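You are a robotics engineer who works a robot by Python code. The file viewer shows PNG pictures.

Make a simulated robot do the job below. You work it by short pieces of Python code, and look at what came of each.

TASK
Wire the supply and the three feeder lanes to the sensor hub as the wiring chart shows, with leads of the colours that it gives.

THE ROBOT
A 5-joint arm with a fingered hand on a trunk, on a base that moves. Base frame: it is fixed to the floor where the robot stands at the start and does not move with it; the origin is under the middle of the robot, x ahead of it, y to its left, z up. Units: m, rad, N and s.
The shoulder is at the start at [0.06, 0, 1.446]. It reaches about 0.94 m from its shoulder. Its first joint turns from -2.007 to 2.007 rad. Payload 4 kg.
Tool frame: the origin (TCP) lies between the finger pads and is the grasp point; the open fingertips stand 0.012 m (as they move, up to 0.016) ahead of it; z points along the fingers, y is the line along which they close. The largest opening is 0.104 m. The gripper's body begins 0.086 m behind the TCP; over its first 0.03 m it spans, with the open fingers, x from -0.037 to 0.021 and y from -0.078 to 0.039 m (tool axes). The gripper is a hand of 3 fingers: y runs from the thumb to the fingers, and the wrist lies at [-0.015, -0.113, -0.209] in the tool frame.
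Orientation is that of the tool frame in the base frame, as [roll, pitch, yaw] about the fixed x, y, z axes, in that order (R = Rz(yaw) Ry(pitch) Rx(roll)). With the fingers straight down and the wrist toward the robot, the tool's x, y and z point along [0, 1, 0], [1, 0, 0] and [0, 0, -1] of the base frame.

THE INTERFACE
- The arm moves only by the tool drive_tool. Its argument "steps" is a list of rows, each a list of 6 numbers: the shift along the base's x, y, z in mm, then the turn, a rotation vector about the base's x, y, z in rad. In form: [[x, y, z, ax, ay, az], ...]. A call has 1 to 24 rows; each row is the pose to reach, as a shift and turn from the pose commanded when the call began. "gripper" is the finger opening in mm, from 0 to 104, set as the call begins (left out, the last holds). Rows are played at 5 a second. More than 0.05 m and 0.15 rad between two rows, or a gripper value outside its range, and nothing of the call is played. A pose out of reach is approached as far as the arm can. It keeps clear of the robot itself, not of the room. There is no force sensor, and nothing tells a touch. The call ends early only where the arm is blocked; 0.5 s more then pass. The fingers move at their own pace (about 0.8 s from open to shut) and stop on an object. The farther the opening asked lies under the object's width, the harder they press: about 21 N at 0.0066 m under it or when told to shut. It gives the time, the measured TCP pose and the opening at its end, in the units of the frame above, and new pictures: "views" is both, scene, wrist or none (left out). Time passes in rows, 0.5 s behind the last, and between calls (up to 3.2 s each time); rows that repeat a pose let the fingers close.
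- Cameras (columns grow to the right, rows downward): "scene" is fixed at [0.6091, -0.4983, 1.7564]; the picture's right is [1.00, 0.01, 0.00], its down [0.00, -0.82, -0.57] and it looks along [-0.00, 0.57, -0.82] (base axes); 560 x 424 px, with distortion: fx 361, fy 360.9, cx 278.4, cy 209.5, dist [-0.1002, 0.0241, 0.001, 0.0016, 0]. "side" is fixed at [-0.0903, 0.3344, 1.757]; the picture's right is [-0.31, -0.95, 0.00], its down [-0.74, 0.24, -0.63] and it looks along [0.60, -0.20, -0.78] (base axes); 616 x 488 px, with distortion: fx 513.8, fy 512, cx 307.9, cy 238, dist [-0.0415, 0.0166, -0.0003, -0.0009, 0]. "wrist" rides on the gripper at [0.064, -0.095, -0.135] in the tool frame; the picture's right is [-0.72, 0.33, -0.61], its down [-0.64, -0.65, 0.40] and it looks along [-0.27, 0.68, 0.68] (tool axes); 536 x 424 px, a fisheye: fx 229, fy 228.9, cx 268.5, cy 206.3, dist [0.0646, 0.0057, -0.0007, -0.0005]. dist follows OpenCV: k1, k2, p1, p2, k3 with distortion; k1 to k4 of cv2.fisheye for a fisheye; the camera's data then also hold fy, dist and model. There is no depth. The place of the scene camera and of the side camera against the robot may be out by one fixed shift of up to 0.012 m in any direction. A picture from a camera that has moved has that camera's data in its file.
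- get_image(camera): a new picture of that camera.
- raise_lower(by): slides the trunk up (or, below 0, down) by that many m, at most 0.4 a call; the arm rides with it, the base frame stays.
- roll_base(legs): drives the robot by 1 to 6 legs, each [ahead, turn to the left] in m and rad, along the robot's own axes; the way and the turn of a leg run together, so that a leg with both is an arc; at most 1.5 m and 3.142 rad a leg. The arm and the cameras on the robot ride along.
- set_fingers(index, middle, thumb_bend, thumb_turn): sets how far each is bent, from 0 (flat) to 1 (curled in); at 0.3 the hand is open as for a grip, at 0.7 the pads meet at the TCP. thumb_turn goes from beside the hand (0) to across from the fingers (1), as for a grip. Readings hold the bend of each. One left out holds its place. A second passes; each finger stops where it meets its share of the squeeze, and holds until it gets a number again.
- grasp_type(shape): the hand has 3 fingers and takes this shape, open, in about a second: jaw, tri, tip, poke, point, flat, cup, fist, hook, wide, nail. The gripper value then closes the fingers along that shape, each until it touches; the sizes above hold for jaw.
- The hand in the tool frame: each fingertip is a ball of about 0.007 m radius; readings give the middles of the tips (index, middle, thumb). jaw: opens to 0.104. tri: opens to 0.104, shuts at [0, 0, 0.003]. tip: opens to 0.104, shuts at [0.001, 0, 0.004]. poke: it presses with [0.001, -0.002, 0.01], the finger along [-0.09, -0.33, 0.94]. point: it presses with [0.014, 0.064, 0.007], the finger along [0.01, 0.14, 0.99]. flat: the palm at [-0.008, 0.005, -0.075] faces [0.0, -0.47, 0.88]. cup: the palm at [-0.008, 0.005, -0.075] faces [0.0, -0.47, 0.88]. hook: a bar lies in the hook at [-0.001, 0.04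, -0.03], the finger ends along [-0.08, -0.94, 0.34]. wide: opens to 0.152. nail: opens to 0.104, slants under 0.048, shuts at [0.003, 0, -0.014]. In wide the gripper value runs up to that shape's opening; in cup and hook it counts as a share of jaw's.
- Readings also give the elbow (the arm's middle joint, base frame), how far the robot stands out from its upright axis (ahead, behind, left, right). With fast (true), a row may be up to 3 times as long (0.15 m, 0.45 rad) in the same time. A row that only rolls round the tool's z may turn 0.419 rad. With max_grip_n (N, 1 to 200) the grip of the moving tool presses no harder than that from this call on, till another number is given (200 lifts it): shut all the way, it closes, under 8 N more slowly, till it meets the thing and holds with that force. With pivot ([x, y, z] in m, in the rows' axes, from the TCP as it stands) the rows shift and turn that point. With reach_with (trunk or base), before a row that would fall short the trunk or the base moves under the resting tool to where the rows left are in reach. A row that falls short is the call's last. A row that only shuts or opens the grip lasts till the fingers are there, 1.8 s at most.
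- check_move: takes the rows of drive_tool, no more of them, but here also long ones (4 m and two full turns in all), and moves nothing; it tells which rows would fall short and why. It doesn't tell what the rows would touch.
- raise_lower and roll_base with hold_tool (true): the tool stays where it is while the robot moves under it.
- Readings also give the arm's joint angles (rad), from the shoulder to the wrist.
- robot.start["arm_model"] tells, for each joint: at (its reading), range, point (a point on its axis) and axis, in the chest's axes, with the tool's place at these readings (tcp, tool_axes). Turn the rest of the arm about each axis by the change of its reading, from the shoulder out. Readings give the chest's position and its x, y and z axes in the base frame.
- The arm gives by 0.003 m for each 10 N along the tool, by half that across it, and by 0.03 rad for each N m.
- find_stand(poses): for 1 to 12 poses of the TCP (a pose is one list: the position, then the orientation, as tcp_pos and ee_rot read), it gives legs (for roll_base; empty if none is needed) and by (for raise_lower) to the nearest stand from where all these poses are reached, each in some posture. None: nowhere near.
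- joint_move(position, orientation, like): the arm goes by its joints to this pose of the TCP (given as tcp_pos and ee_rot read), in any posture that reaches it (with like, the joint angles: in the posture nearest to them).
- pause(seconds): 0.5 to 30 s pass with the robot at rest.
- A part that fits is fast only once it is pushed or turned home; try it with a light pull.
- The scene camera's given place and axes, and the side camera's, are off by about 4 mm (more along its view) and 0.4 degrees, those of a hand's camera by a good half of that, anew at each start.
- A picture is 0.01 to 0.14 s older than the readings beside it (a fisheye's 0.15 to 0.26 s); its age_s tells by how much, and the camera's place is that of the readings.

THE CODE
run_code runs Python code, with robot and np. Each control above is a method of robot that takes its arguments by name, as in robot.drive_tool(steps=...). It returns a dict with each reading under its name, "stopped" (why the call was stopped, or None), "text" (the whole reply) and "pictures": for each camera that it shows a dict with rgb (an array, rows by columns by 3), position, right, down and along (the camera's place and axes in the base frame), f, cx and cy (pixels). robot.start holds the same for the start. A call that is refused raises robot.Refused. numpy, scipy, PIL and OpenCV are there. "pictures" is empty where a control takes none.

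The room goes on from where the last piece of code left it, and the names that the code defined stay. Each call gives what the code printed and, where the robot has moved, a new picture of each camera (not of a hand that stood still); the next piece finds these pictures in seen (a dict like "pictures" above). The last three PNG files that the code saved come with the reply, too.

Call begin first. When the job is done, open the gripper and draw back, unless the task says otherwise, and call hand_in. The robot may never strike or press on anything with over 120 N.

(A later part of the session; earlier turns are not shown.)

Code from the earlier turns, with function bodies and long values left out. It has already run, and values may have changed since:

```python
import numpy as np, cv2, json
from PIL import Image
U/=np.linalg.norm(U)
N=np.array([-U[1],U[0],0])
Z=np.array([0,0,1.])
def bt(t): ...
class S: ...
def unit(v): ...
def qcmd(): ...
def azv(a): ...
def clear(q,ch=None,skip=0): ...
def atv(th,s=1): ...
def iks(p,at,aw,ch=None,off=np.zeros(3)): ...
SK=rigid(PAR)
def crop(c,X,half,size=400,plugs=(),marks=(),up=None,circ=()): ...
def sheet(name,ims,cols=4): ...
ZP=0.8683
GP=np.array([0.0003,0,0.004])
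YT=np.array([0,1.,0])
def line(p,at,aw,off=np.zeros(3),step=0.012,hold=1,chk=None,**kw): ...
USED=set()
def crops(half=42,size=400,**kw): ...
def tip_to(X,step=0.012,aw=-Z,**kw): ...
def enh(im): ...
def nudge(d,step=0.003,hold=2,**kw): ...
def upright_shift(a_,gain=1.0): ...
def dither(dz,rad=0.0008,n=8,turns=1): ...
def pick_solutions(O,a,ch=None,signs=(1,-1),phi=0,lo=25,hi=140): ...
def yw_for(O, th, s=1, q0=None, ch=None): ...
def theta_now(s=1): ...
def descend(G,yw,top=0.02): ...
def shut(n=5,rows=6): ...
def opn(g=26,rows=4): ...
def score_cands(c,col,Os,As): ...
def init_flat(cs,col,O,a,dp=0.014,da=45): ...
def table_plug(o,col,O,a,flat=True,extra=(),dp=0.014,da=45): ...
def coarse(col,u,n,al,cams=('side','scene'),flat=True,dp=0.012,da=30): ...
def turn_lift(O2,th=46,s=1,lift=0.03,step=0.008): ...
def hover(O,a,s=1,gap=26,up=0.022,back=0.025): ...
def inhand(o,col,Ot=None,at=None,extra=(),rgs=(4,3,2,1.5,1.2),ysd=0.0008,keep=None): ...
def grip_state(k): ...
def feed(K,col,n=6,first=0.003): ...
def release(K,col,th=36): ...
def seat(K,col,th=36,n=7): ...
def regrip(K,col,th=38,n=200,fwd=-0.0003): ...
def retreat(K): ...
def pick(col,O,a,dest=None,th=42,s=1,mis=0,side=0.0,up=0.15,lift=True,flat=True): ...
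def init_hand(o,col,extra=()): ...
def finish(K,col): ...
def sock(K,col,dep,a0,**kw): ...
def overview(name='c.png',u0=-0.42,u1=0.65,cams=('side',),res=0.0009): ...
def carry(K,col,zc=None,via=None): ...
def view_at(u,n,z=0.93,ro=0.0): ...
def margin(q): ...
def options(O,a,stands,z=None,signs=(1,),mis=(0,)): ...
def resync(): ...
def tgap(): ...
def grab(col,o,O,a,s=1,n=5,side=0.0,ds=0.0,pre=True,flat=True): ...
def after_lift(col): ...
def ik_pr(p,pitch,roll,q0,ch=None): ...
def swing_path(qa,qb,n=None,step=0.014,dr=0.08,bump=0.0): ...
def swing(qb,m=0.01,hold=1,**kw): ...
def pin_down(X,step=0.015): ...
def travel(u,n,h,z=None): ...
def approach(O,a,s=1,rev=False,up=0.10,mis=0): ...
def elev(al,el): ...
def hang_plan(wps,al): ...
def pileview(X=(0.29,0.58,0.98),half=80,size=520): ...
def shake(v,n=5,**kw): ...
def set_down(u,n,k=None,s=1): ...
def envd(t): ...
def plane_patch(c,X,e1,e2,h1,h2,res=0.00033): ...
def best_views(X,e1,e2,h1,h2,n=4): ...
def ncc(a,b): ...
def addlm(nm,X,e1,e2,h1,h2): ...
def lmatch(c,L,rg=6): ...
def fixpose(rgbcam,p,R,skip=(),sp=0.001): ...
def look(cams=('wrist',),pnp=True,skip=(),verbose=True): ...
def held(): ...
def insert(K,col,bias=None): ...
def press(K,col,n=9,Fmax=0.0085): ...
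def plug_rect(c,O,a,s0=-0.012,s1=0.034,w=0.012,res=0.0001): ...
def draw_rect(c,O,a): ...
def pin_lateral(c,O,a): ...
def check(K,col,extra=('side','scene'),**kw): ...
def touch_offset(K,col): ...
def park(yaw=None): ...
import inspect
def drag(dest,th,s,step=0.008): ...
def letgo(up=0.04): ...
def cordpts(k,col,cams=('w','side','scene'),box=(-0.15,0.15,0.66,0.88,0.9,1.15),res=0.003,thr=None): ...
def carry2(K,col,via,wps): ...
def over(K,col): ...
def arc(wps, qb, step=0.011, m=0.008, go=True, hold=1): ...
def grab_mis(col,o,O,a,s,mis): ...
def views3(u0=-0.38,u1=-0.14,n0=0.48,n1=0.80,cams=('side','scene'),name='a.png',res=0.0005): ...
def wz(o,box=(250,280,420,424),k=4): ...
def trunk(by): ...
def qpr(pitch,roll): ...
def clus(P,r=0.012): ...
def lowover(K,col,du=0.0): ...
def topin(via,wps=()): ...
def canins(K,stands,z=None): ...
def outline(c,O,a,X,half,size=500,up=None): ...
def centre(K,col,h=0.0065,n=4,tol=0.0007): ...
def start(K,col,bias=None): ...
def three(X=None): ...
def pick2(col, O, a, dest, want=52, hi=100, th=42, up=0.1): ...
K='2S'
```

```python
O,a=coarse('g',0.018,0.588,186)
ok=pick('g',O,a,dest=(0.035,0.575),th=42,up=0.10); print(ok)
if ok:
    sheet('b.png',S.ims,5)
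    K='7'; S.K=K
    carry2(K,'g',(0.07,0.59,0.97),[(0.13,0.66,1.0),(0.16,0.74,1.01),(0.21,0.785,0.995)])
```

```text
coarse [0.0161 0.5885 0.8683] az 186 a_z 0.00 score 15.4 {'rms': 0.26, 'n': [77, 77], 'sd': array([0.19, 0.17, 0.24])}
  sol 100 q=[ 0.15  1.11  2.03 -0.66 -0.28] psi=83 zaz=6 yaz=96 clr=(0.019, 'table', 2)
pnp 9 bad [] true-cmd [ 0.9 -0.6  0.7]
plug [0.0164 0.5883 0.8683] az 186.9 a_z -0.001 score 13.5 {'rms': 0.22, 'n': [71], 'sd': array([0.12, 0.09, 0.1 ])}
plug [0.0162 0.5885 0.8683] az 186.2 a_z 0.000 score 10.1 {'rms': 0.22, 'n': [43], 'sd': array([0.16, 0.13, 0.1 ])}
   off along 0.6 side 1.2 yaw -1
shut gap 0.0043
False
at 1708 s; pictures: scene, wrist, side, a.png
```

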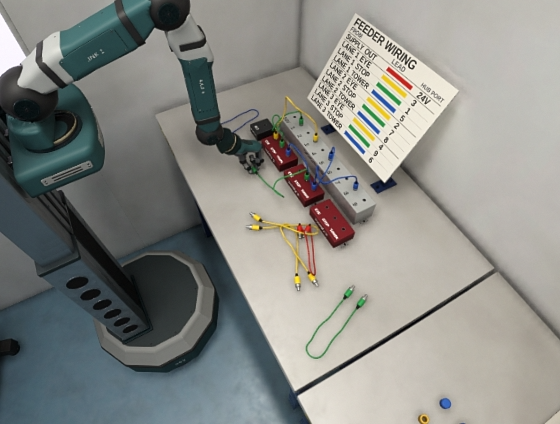

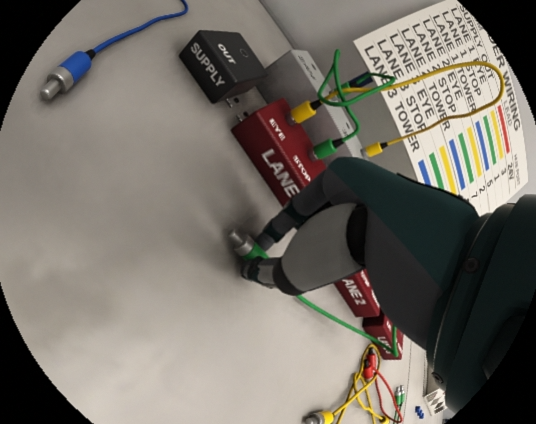

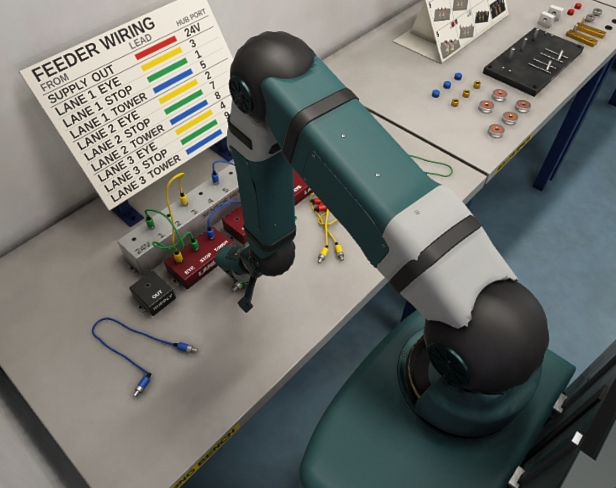

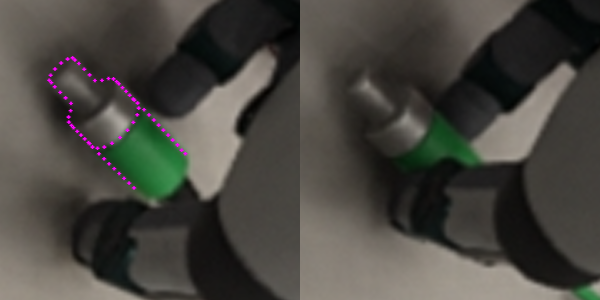

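```python
src=inspect.getsource(grab).replace("return 0.0055<g<0.0135","return 0.0055<tgap()<0.0135").replace("if g>0.0135: opn(23)","if tgap()>0.0135: opn(23)")
exec(src)
print(tgap()); held()
turn_lift(bt([0.035,0.575,0]),42,1); held(); after_lift('g'); sheet('b.png',S.ims,5)
K='7'; S.K=K
carry2(K,'g',(0.07,0.59,0.97),[(0.13,0.66,1.0),(0.16,0.74,1.01),(0.21,0.785,0.995)])
```

```text
0.0107
lifted gap 0.0063 theta 42
Traceback (most recent call last):
  File "code158", line 4, in <module>
    turn_lift(bt([0.035,0.575,0]),42,1); held(); after_lift('g'); sheet('b.png',S.ims,5)
                                         ~~~~^^
  File "code83", line 3, in held
    g=tgap(); assert 0.005<g<0.0145,('lost',g,S.r['finger_gap'])
                     ^^^^^^^^^^^^^^
AssertionError: ('lost', np.float64(0.004099999999999998), 0.0063)
at 1718 s; pictures: scene, wrist, side
```

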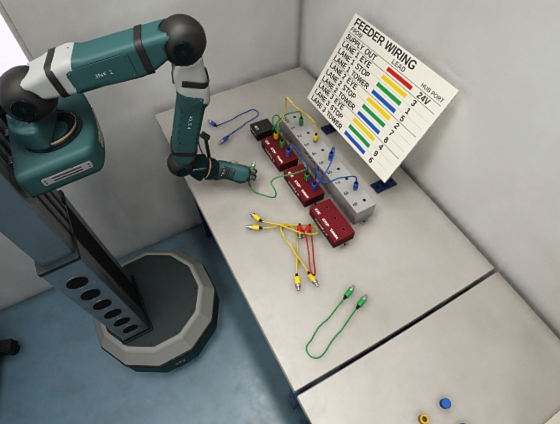

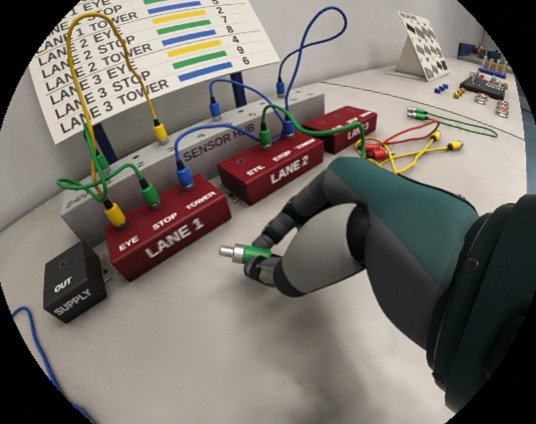

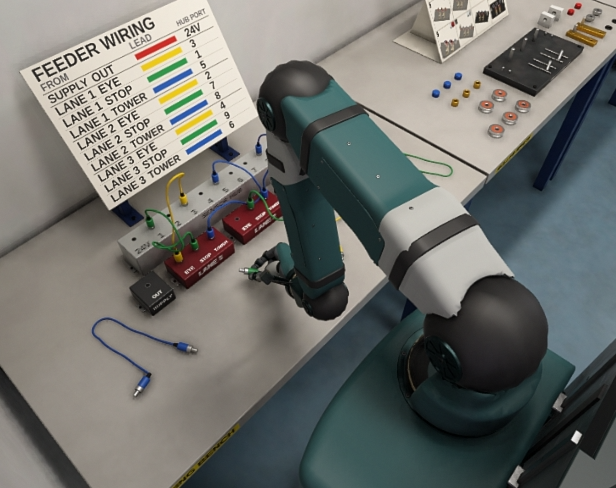

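```python
S.ims=[]; after_lift('g'); sheet('b.png',S.ims,5); print(tgap(),S.r['fingertips'])
```

```text
pnp 17 bad [] true-cmd [ 1.1 -0.5 -1.1]
inhand O [ 0.4 -1.5  3.3] th 51.9 ay -8.6 tip [21.7 -5.7 20. ] fwd -0.9 gap 0.0063 {'rms': 0.32, 'n': [49, 45, 45], 'sd': array([0.33, 0.12, 0.38])}
0.003000000000000001 [[0.0007, 0.0078, 0.0045], [-0.0092, -0.0032, -0.0533], [-0.0014, -0.0097, 0.0033]]
at 1719 s; pictures: scene, wrist, side, b.png
```

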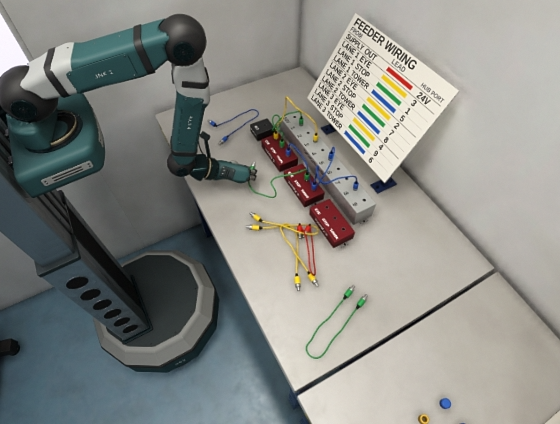

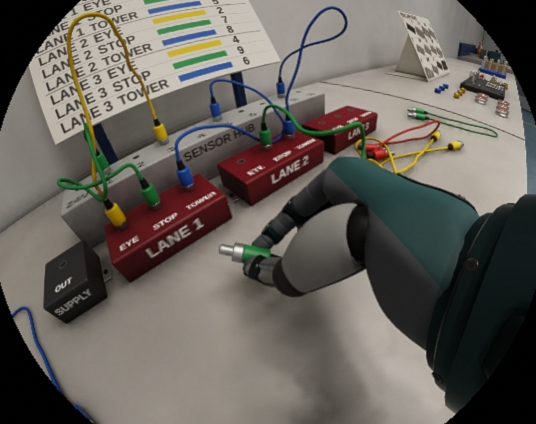

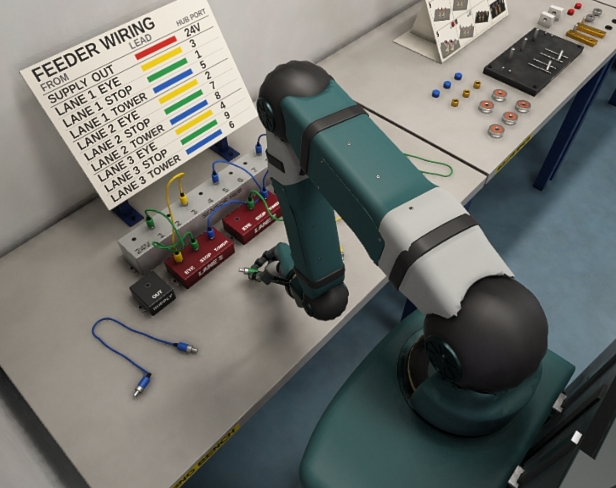

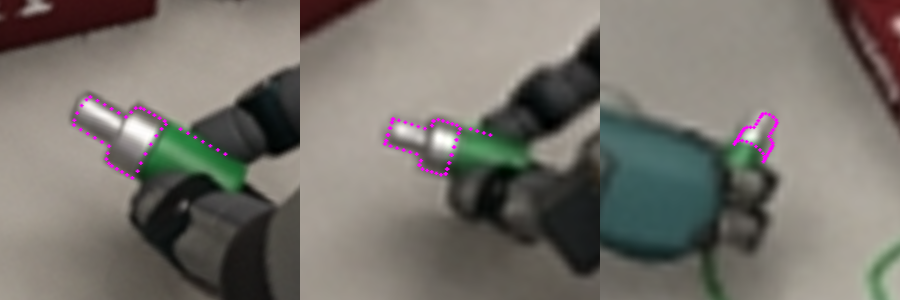

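```python
G=S.G.copy(); G[:2]=bt([0.03,0.578,0])[:2]; yw=unit(np.r_[S.Rc[:2,1],0])
line(G+Z*0.008,YT,yw,GP,0.008,hold=0); line(G+Z*0.001,YT,yw,GP,0.004,hold=1); opn(26)
line(G+Z*0.04,YT,yw,GP,0.01,hold=1); o=look(); O,a,c=table_plug(o,'g',np.r_[G[:2],ZP],azv(150),da=45)
sheet('a.png',[crop(c,O,70,500,[(O,a)])])
```

```text
pnp 15 bad [] true-cmd [ 0.  -0.1 -1.3]
plug [0.019  0.5878 0.8683] az 168.8 a_z 0.000 score 2.7 {'rms': 0.04, 'n': [3], 'sd': array([4.8 , 9.13, 0.1 ])}
at 1724 s; pictures: scene, wrist, side, a.png
```

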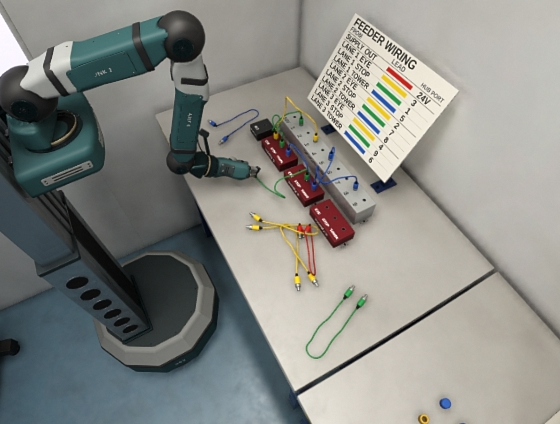

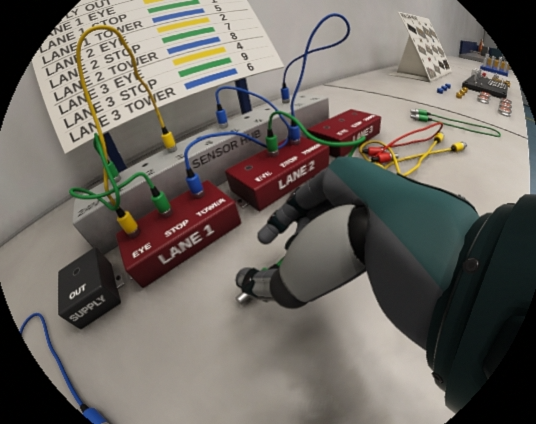

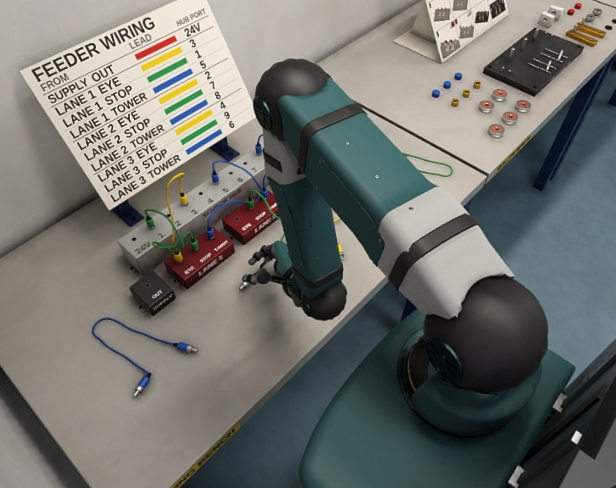

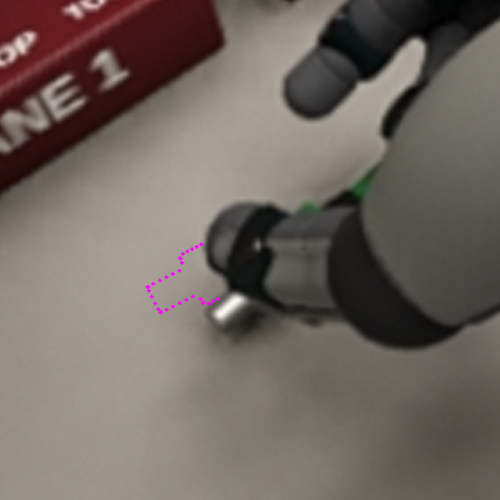

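```python
park(-0.35); overview()
O,a=coarse('g',0.033,0.582,185)
ok=pick('g',O,a,dest=(0.04,0.578),th=42,up=0.10); print(ok,tgap())
```

```text
coarse [0.0274 0.5796 0.8684] az 185 a_z 0.00 score 15.4 {'rms': 0.27, 'n': [76, 80], 'sd': array([0.19, 0.17, 0.24])}
  sol 100 q=[ 0.18  1.11  2.05 -0.69 -0.29] psi=81 zaz=5 yaz=95 clr=(0.0191, 'table', 2)
pnp 9 bad ['t2'] true-cmd [ 0.4 -1.1 -0.5]
plug [0.028  0.5794 0.8683] az 184.6 a_z -0.001 score 13.5 {'rms': 0.23, 'n': [74], 'sd': array([0.12, 0.08, 0.1 ])}
plug [0.0276 0.5798 0.8683] az 184.1 a_z 0.000 score 10.2 {'rms': 0.2, 'n': [41], 'sd': array([0.15, 0.13, 0.1 ])}
   off along 0.4 side -0.7 yaw -0
shut gap 0.0122
lifted gap 0.0075 theta 42
pnp 17 bad [] true-cmd [ 0.4  0.6 -0.2]
inhand O [-1.4  0.2  4.6] th 35.9 ay 0.3 tip [14.6  0.4 26.7] fwd 1.9 gap 0.0075 {'rms': 0.32, 'n': [45, 36, 25], 'sd': array([0.35, 0.12, 0.43])}
True 0.005300000000000001
at 1750 s; pictures: scene, wrist, side, c.png, a.png
```

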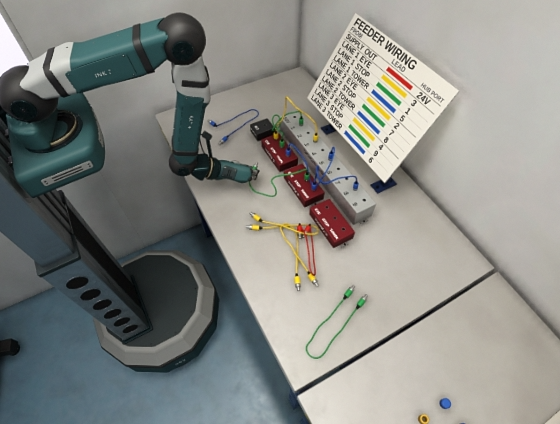

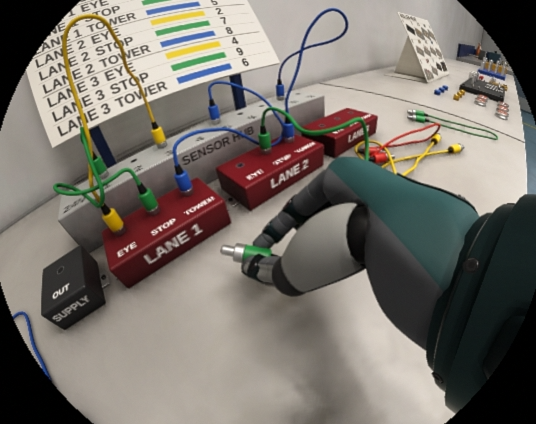

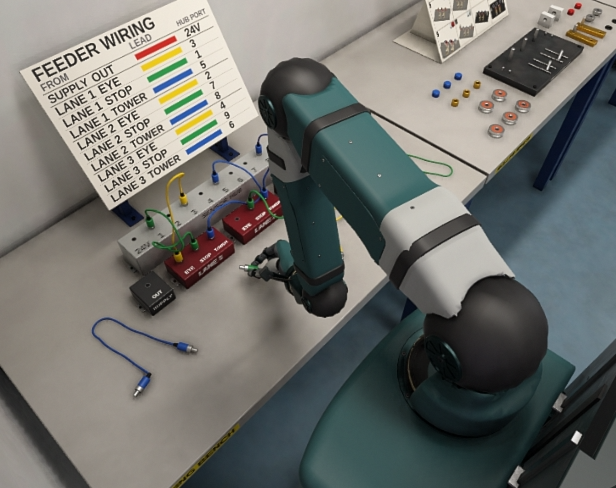

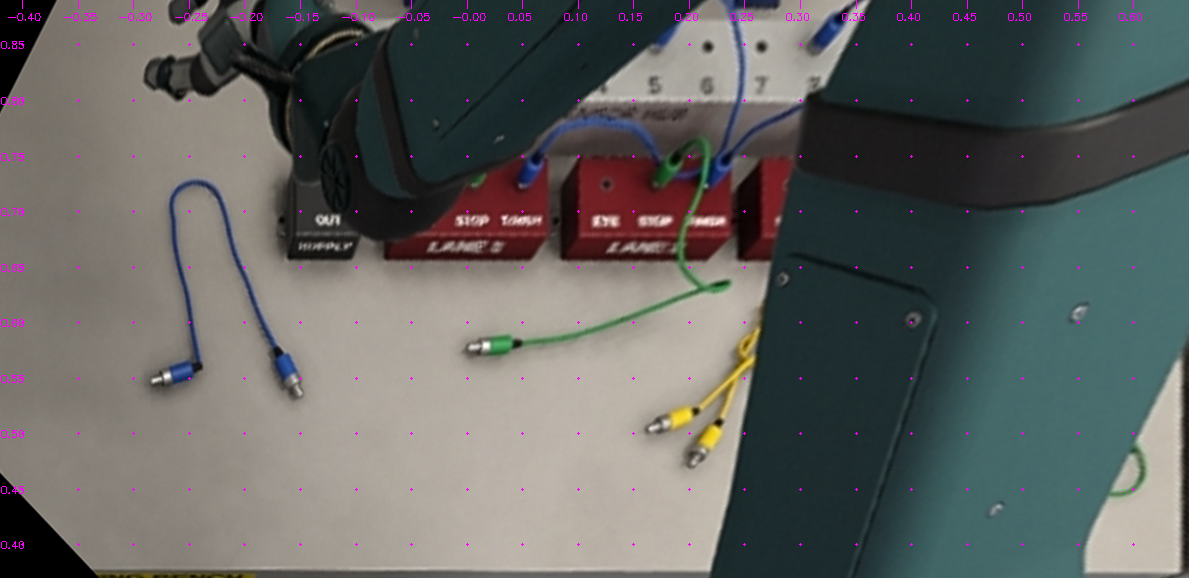

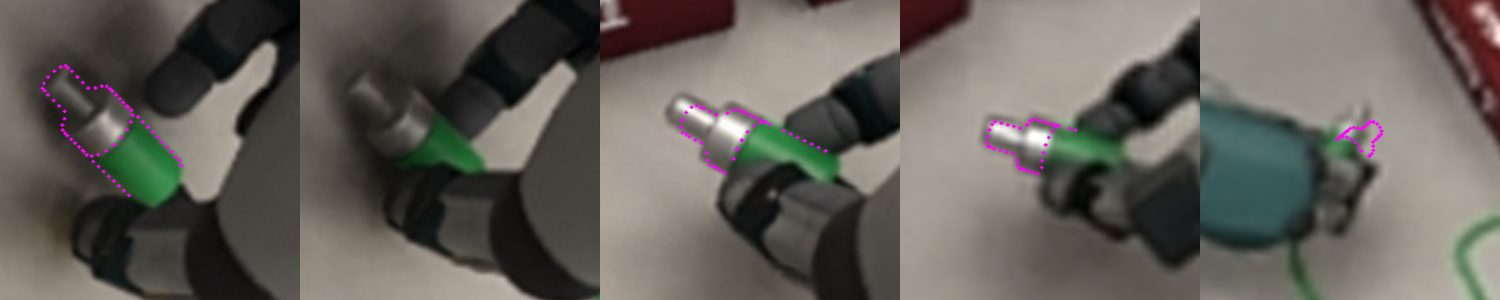

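```python
def held():
    g=tgap(); assert 0.0015<g<0.0145,('lost',g,S.r['finger_gap'])
S.at=atv(48); S.Ot=np.array([0.0003,-0.001,0.004])
k=look(('wrist','side','scene')); inhand(k,'g',extra=('side','scene'),rgs=(5,4,3,2,1.5)); sheet('b.png',crops(size=300),5); print(tgap())
K='7'; S.K=K
carry2(K,'g',(0.07,0.59,0.97),[(0.13,0.66,1.0),(0.16,0.74,1.01),(0.21,0.785,0.995)]); print(tgap())
```

```text
pnp 17 bad [] true-cmd [ 0.4  0.4 -0.1]
inhand O [-0.5 -0.5  4. ] th 47.5 ay -6.6 tip [19.5 -3.7 22.4] fwd 0.7 gap 0.0075 {'rms': 0.32, 'n': [48, 39, 44], 'sd': array([0.32, 0.11, 0.39])}
0.005300000000000001
q=[ 0.21  0.92  2.34 -1.2  -0.97] psi=80 zaz=38 yaz=122 clr=(0.1154, 'plugs', 2)
pnp 12 bad [] true-cmd [ 0.  -0.1  0.4]
inhand O [ 0.8 -1.2  3.1] th 55.6 ay -3.4 tip [23.4 -2.8 18.6] fwd 0.4 gap 0.0091 {'rms': 0.34, 'n': [47, 0, 47], 'sd': array([0.24, 0.14, 0.13])}
  lat 0.0 q 2.08 tip-socket [-5.1 -7.2 30.3] axis [-0.145  0.    -0.989]
pnp 7 bad [] true-cmd [ 1.4 -0.1  0.3]
inhand O [-0.1 -1.6  3.7] th 54.9 ay -5.3 tip [22.2 -4.1 19.4] fwd 0.4 gap 0.0056 {'rms': 0.28, 'n': [38, 0, 43], 'sd': array([0.23, 0.13, 0.12])}
  lat 0.1 q 1.39 tip-socket [ 3.3 -0.7  6.9] axis [ 0.031 -0.024 -0.999]
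0.003899999999999999
at 1768 s; pictures: scene, wrist, side, b.png, a.png
```

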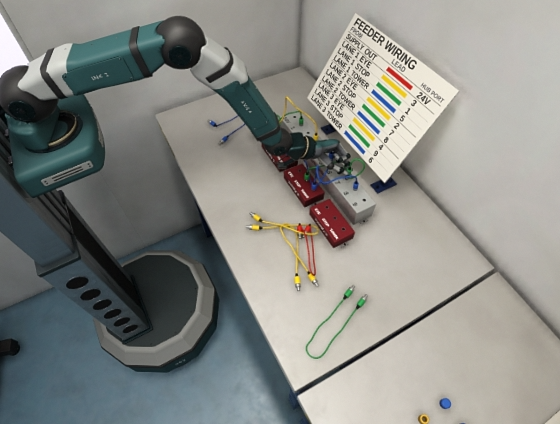

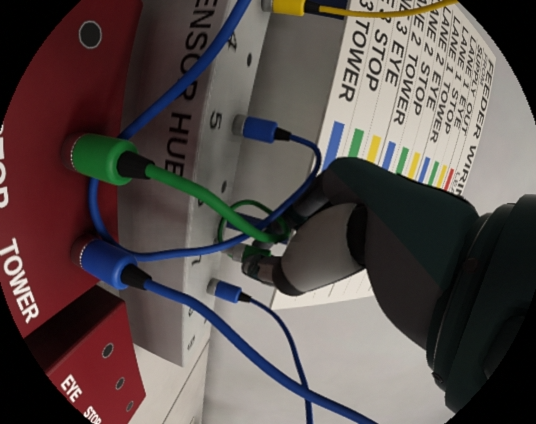

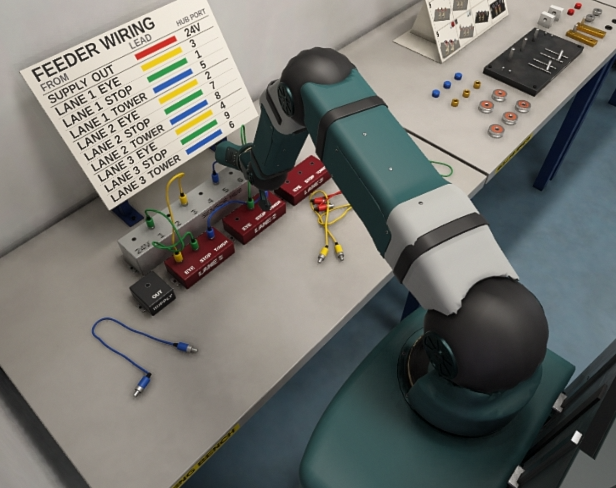

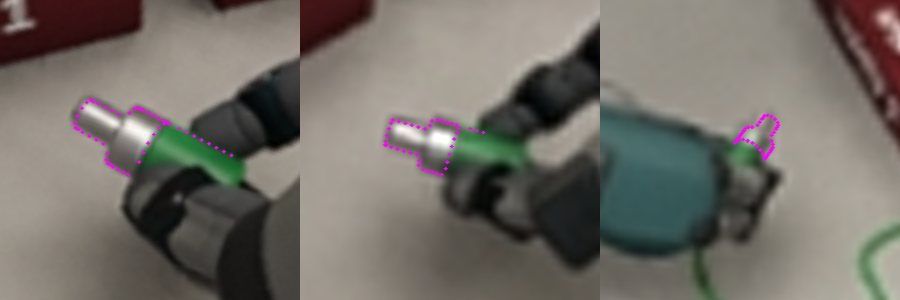

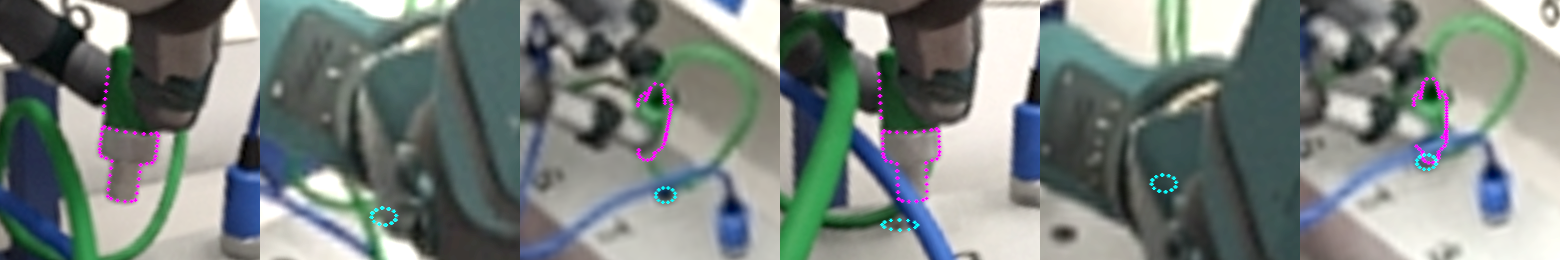

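```python
k=S.k; ims=[enh(crop(k['w'],SK[K]+Z*0.02,60,600,up=Z,circ=[(SK[K],0.0045)])),enh(crop(k['scene'],SK[K]+Z*0.02,30,600,up=Z,circ=[(SK[K],0.0045)]))]
nudge(Z*0.02,step=0.005); k=look(('wrist','side','scene'))
ims+=[enh(crop(k['w'],SK[K]+Z*0.02,60,600,up=Z,circ=[(SK[K],0.0045)])),enh(crop(k['scene'],SK[K]+Z*0.02,30,600,up=Z,circ=[(SK[K],0.0045)]))]
sheet('a.png',ims,2)
```

```text
pnp 9 bad [] true-cmd [ 1.3  0.1 -0.6]
at 1770 s; pictures: scene, wrist, side, a.png
```

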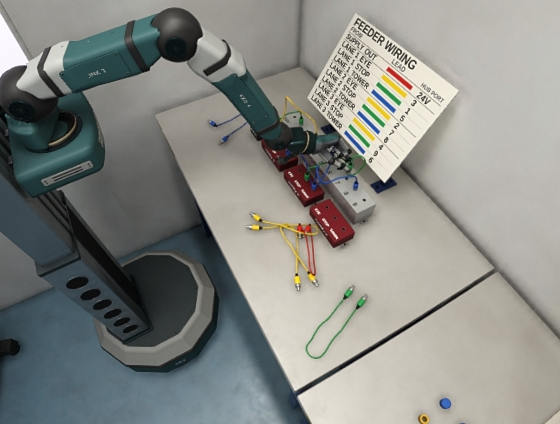

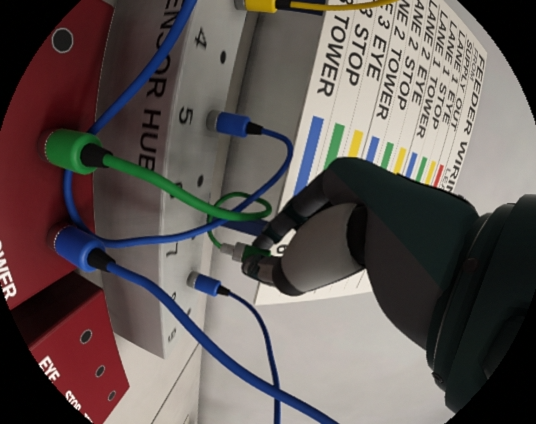

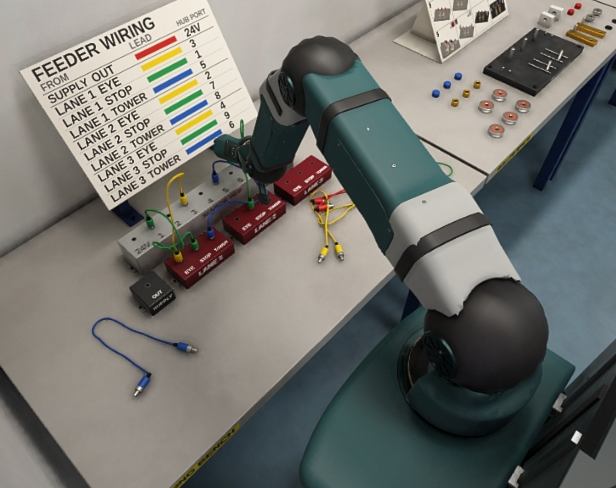

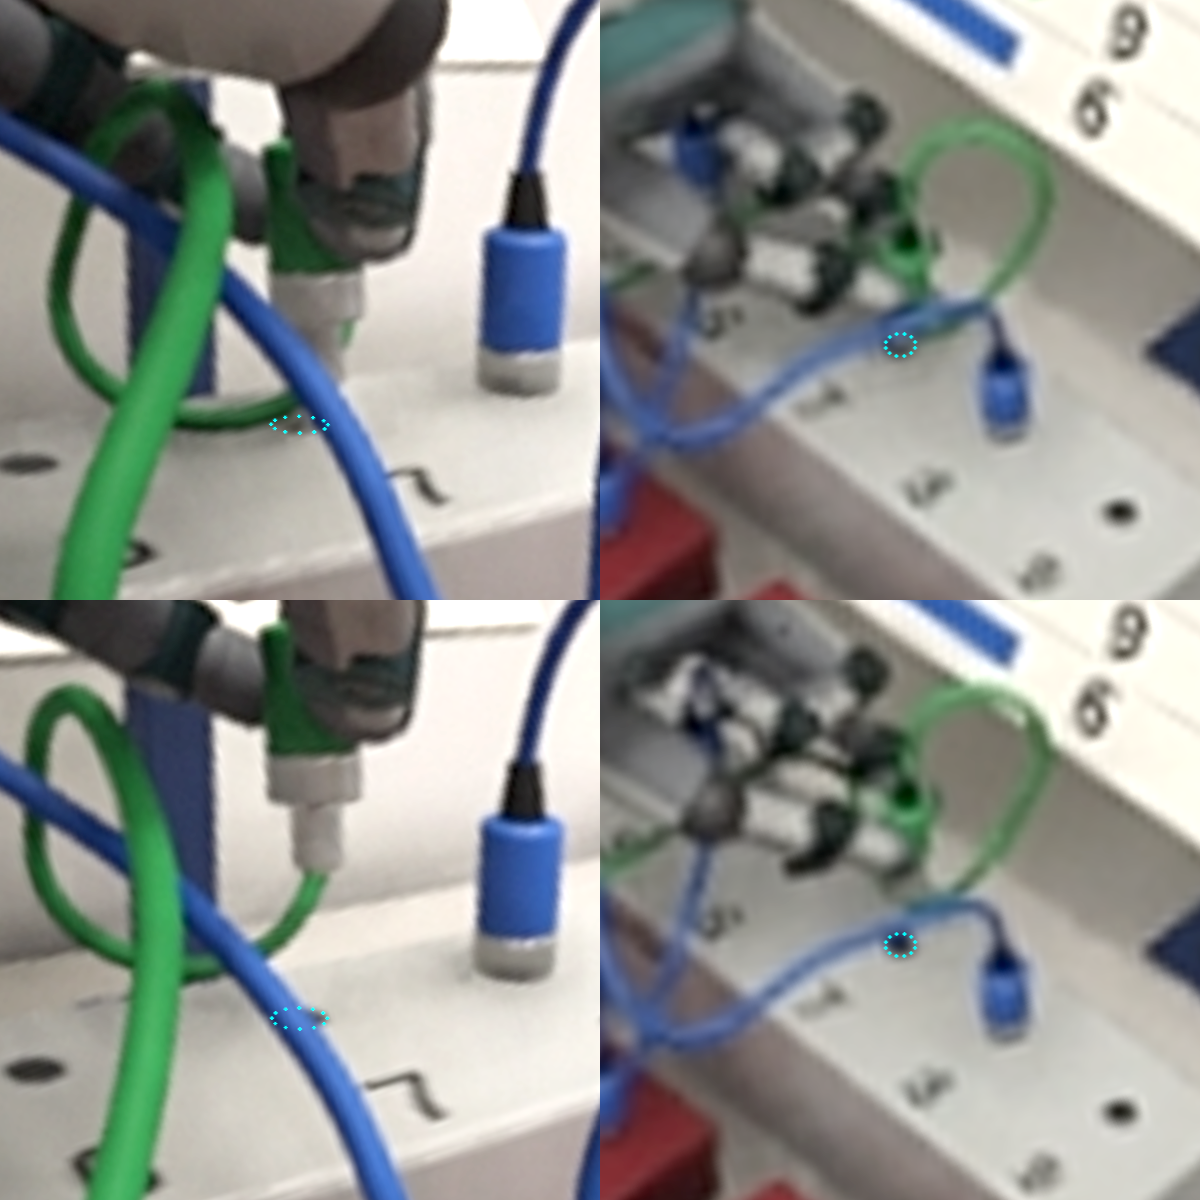

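```python
check(K,'g',keep=(0.001,0.05))
tip_to(SK[K]+Z*0.012-N*0.008-S.e,0.005,hold=0); tip_to(SK[K]+Z*0.0035-N*0.008-S.e,0.004,hold=1)
nudge(N*0.024-U*0.004,step=0.004,hold=2); print(clear(qcmd(),None,2))
nudge(-N*0.016+U*0.004+Z*0.003,step=0.004,hold=3); held()
k=check(K,'g',keep=(0.0007,0.035))
sheet('a.png',[enh(crop(k['w'],SK[K]+Z*0.02,50,600,[S.plug],up=Z,circ=[(SK[K],0.0045)])),enh(crop(k['scene'],SK[K]+Z*0.02,25,600,[S.plug],up=Z,circ=[(SK[K],0.0045)]))],2)
```

```text
pnp 9 bad [] true-cmd [ 1.2  0.1 -0.7]
inhand O [ 0.1 -1.7  3.8] th 57.6 ay -6.2 tip [23.1 -4.7 18.4] fwd 0.4 gap 0.0056 {'rms': 0.27, 'n': [43, 0, 51], 'sd': array([0.24, 0.14, 0.11])}
  lat 0.1 q 1.91 tip-socket [ 2.3 -1.6 25.6] axis [-0.003 -0.059 -0.998]
(0.0129, 'chart', 4)
pnp 7 bad [] true-cmd [ 1.9 -0.3  0.3]
inhand O [-0.  -1.5  3.8] th 57.2 ay -6.6 tip [22.9 -4.7 18.6] fwd 0.5 gap 0.0055 {'rms': 0.21, 'n': [40, 4, 47], 'sd': array([0.22, 0.13, 0.11])}
  lat 0.0 q 1.64 tip-socket [ 0.9 -0.1  7.6] axis [ 0.011  0.001 -1.   ]
at 1776 s; pictures: scene, wrist, side, a.png
```

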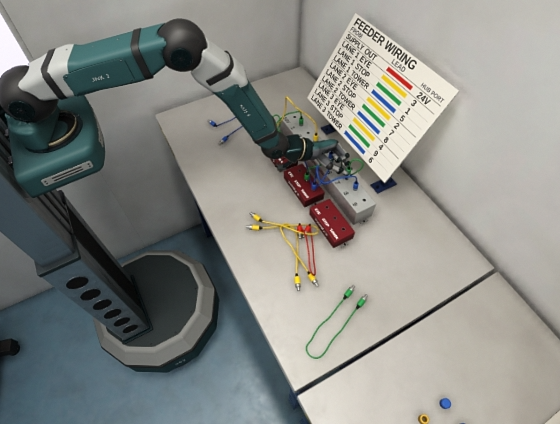

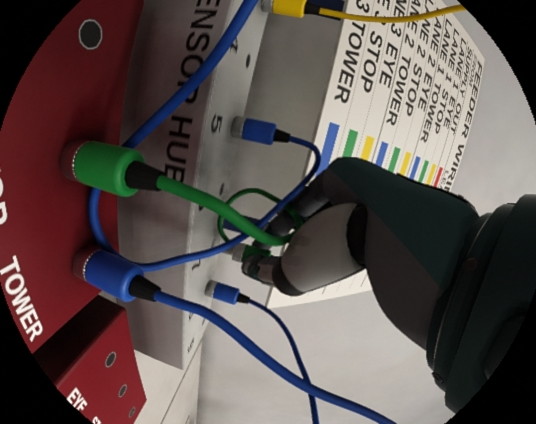

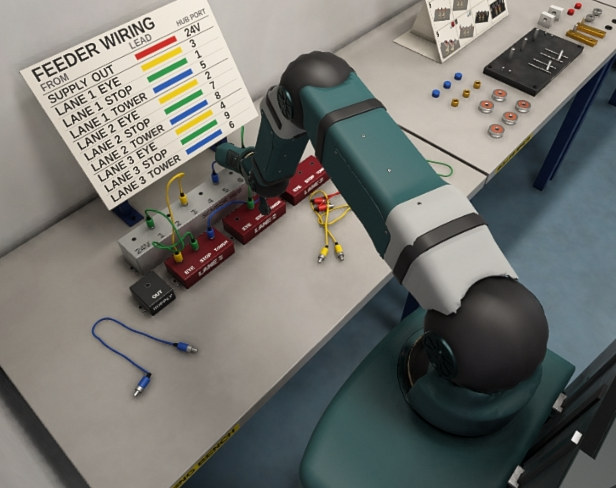

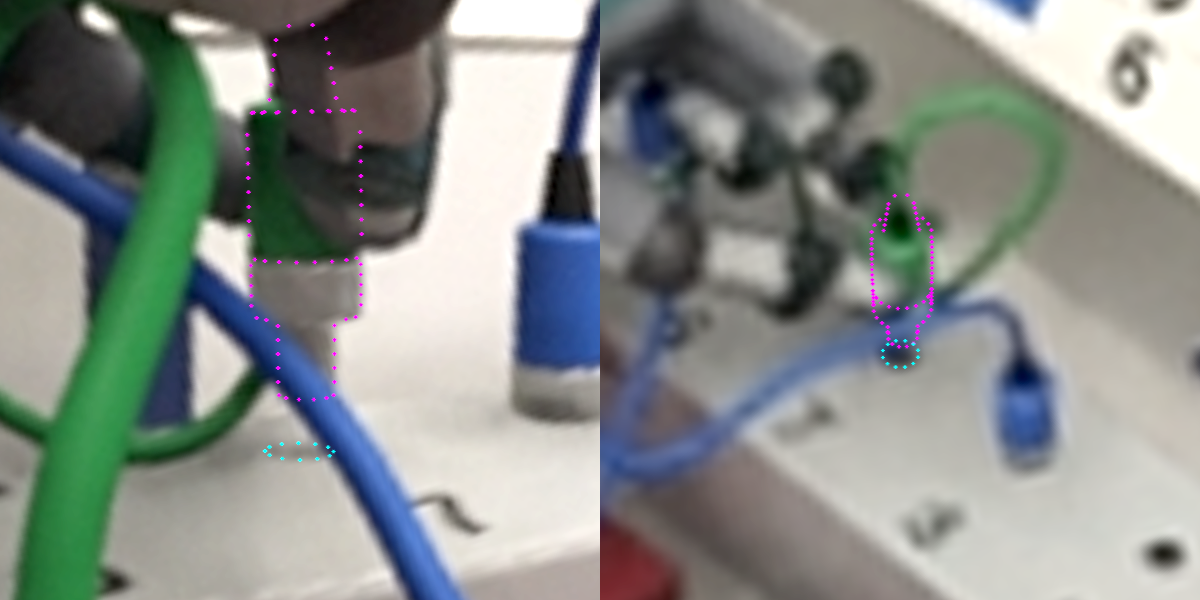

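```python
ok=start(K,'g'); print(ok)
sheet('b.png',S.ims[-6:]+[enh(crop(S.k['w'],SK[K]+Z*0.012,24,220,up=Z))],7)
```

```text
pnp 6 bad [] true-cmd [ 1.4 -0.6  0.3]
inhand O [ 0.  -1.5  4. ] th 57.3 ay -6.6 tip [23.  -4.7 18.7] fwd 0.6 gap 0.0055 {'rms': 0.2, 'n': [38, 4, 37], 'sd': array([0.19, 0.13, 0.1 ])}
  lat 0.3 q 1.39 tip-socket [-0.2 -0.5  6.4] axis [ 0.016 -0.005 -1.   ]
 dep 1.4 lean -3,1 give 0.8 pnp 6 al -0.2 fw 0.7 gap 6
 dep 2.2 lean -1,1 give 1.2 pnp 6 al -0.7 fw 1.0 gap 6
 dep 3.2 lean -0,2 give 1.6 pnp 6 al -1.0 fw 0.9 gap 6
 dep 4.8 lean 1,3 give 1.7 pnp 7 al -1.0 fw 1.7 gap 5
   kinematic depth 4.7
True
at 1793 s; pictures: scene, wrist, side, b.png
```

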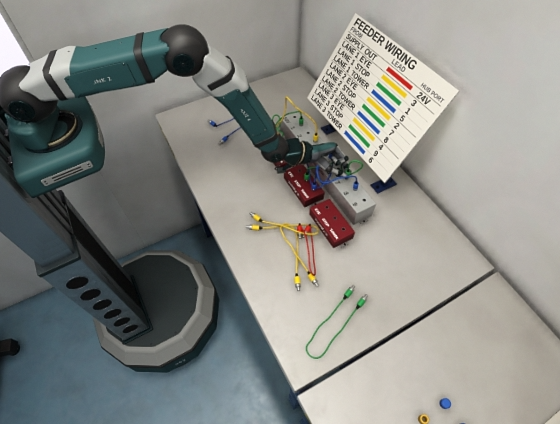

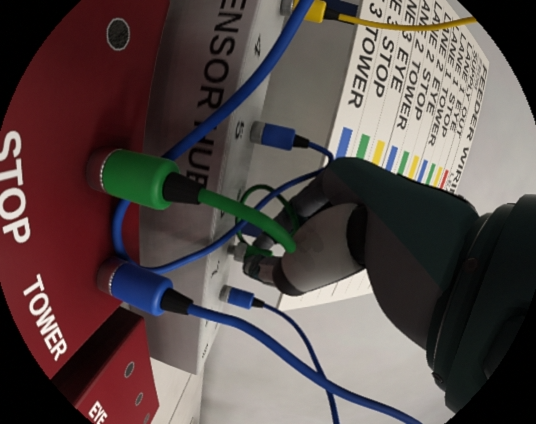

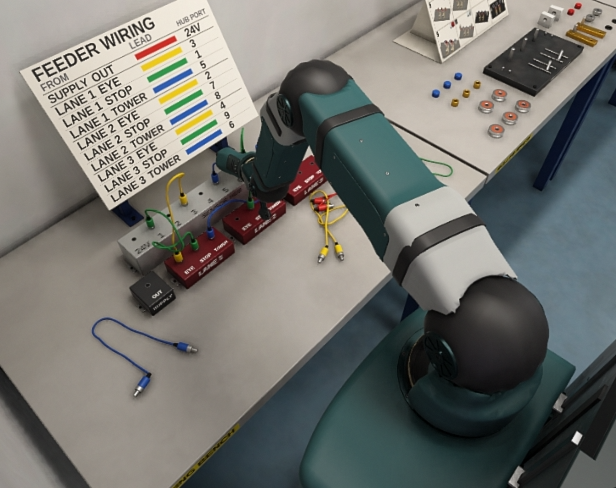

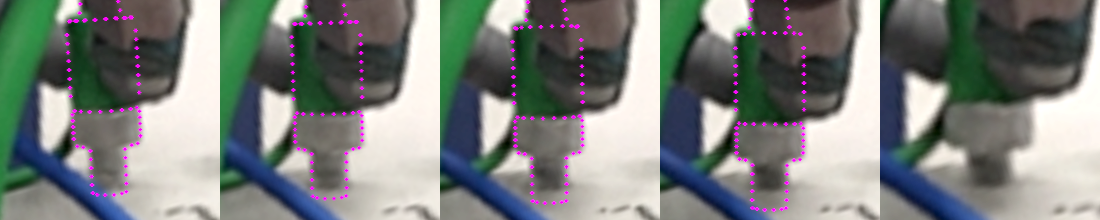

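```python
def fin(K,col):
    S.ims=[]
    try: ok=finish(K,col)
    finally:
        ims=S.ims if len(S.ims)<=6 else [S.ims[i] for i in np.linspace(0,len(S.ims)-1,6).round().astype(int)]
        sheet('b.png',ims+[enh(crop(S.k['w'],SK[K]+Z*0.012,24,220,up=Z))],7)
    print('SEATED' if ok else 'NOT SEATED',K); return ok
ok=fin(K,'g')
```

```text
dep 4.2 lean -1,-2 give -0.4 pnp 17 al 17.4 fw -1.7 gap 28
 dep 4.2 lean -1,-2 give -0.4 pnp 14 al 2.2 fw -0.9 gap 28
shut gap 0.0069
 dep 4.9 lean 1,0 give -0.1 pnp 14 al 4.0 fw 0.7 gap 7
 dep 5.0 lean 1,-0 give 1.3 pnp 14 al 3.5 fw 0.6 gap 7
 dep 5.4 lean -0,0 give 2.6 pnp 14 al 3.3 fw 0.4 gap 7
 dep 6.4 lean 2,2 give 3.9 pnp 14 al 3.5 fw 1.0 gap 7
 dep 6.8 lean 0,2 give 5.3 pnp 14 al 3.0 fw 0.7 gap 7
 dep 7.3 lean 2,2 give 6.6 pnp 14 al 2.7 fw 0.9 gap 8
 dep 7.8 lean -0,3 give 7.8 pnp 14 al 2.5 fw 0.9 gap 8
 dep 9.8 lean 0,2 give 7.7 pnp 14 al 2.5 fw 0.7 gap 8
 dep 8.5 lean -2,-4 give -0.7 pnp 17 al 22.2 fw -3.4 gap 26
 dep 8.5 lean -1,-4 give 0.0 pnp 14 al 3.6 fw -1.5 gap 26
 dep 8.5 lean -0,-3 give -0.4 pnp 14 al 2.6 fw -1.3 gap 26
shut gap 0.0078
 dep 8.9 lean -1,-0 give -0.7 pnp 14 al 2.4 fw -1.0 gap 8
 dep 8.9 lean -2,0 give 0.7 pnp 14 al 1.8 fw -0.7 gap 8
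 dep 9.0 lean -2,-0 give 2.3 pnp 14 al 1.5 fw -1.0 gap 8
 dep 10.2 lean -1,2 give 3.1 pnp 14 al 1.5 fw -0.8 gap 8
 dep 11.2 lean 2,4 give 4.4 pnp 14 al 1.8 fw 0.2 gap 8
 dep 10.6 lean -0,1 give 6.1 pnp 14 al 0.9 fw -0.7 gap 8
 dep 10.1 lean -2,-2 give -0.8 pnp 16 al 23.9 fw -2.6 gap 27
SEATED 7
at 1852 s; pictures: scene, wrist, side, b.png
```

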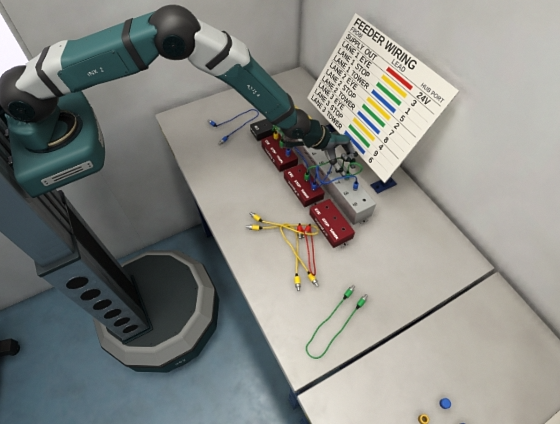

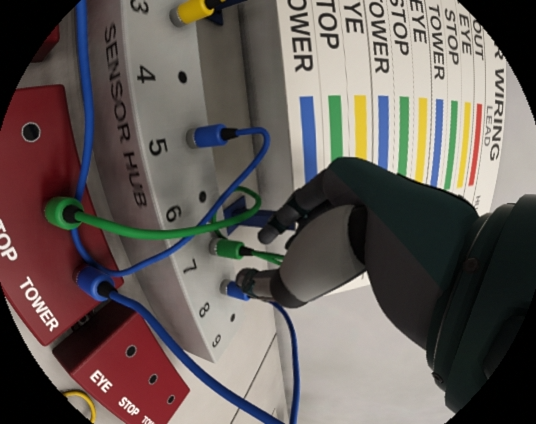

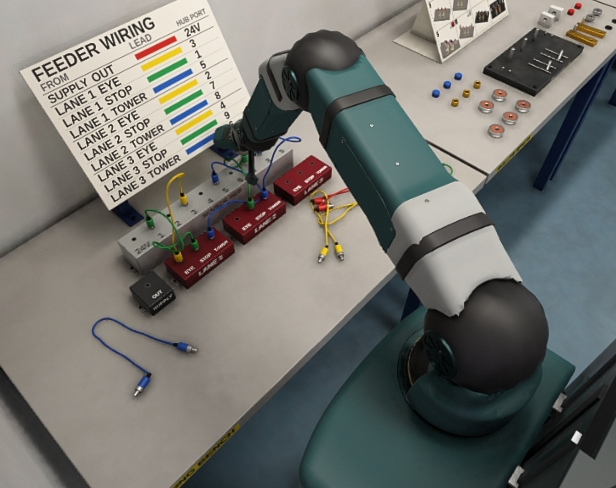

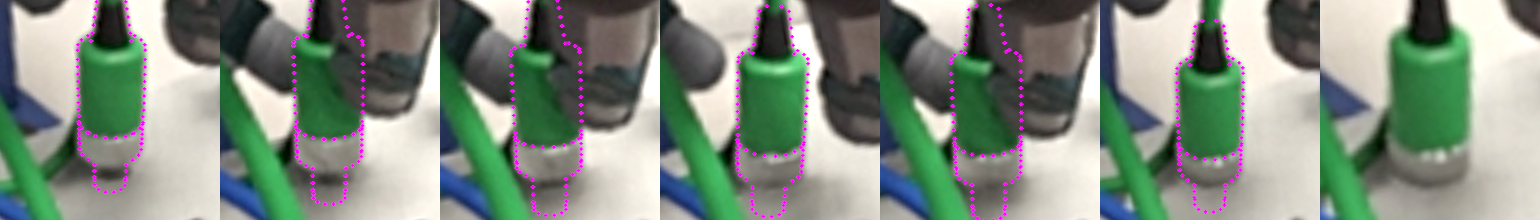

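```python
USED.add(K); nudge(Z*0.003-S.Rc[:,2]*0.04,step=0.008,hold=0); nudge(Z*0.04-N*0.03-U*0.02,step=0.012,hold=0); nudge(Z*0.02-N*0.08-U*0.02,step=0.015,hold=2)
S.K=None
k=look(('wrist','side','scene'))
sheet('a.png',[enh(crop(k['w'],SK['6']+Z*0.02,90,700,up=Z)),enh(crop(k['scene'],SK['6']+Z*0.02,50,700,up=Z))],2)
```

```text
pnp 27 bad [] true-cmd [ 0.5 -0.2  0.3]
at 1858 s; pictures: scene, wrist, side, a.png
```

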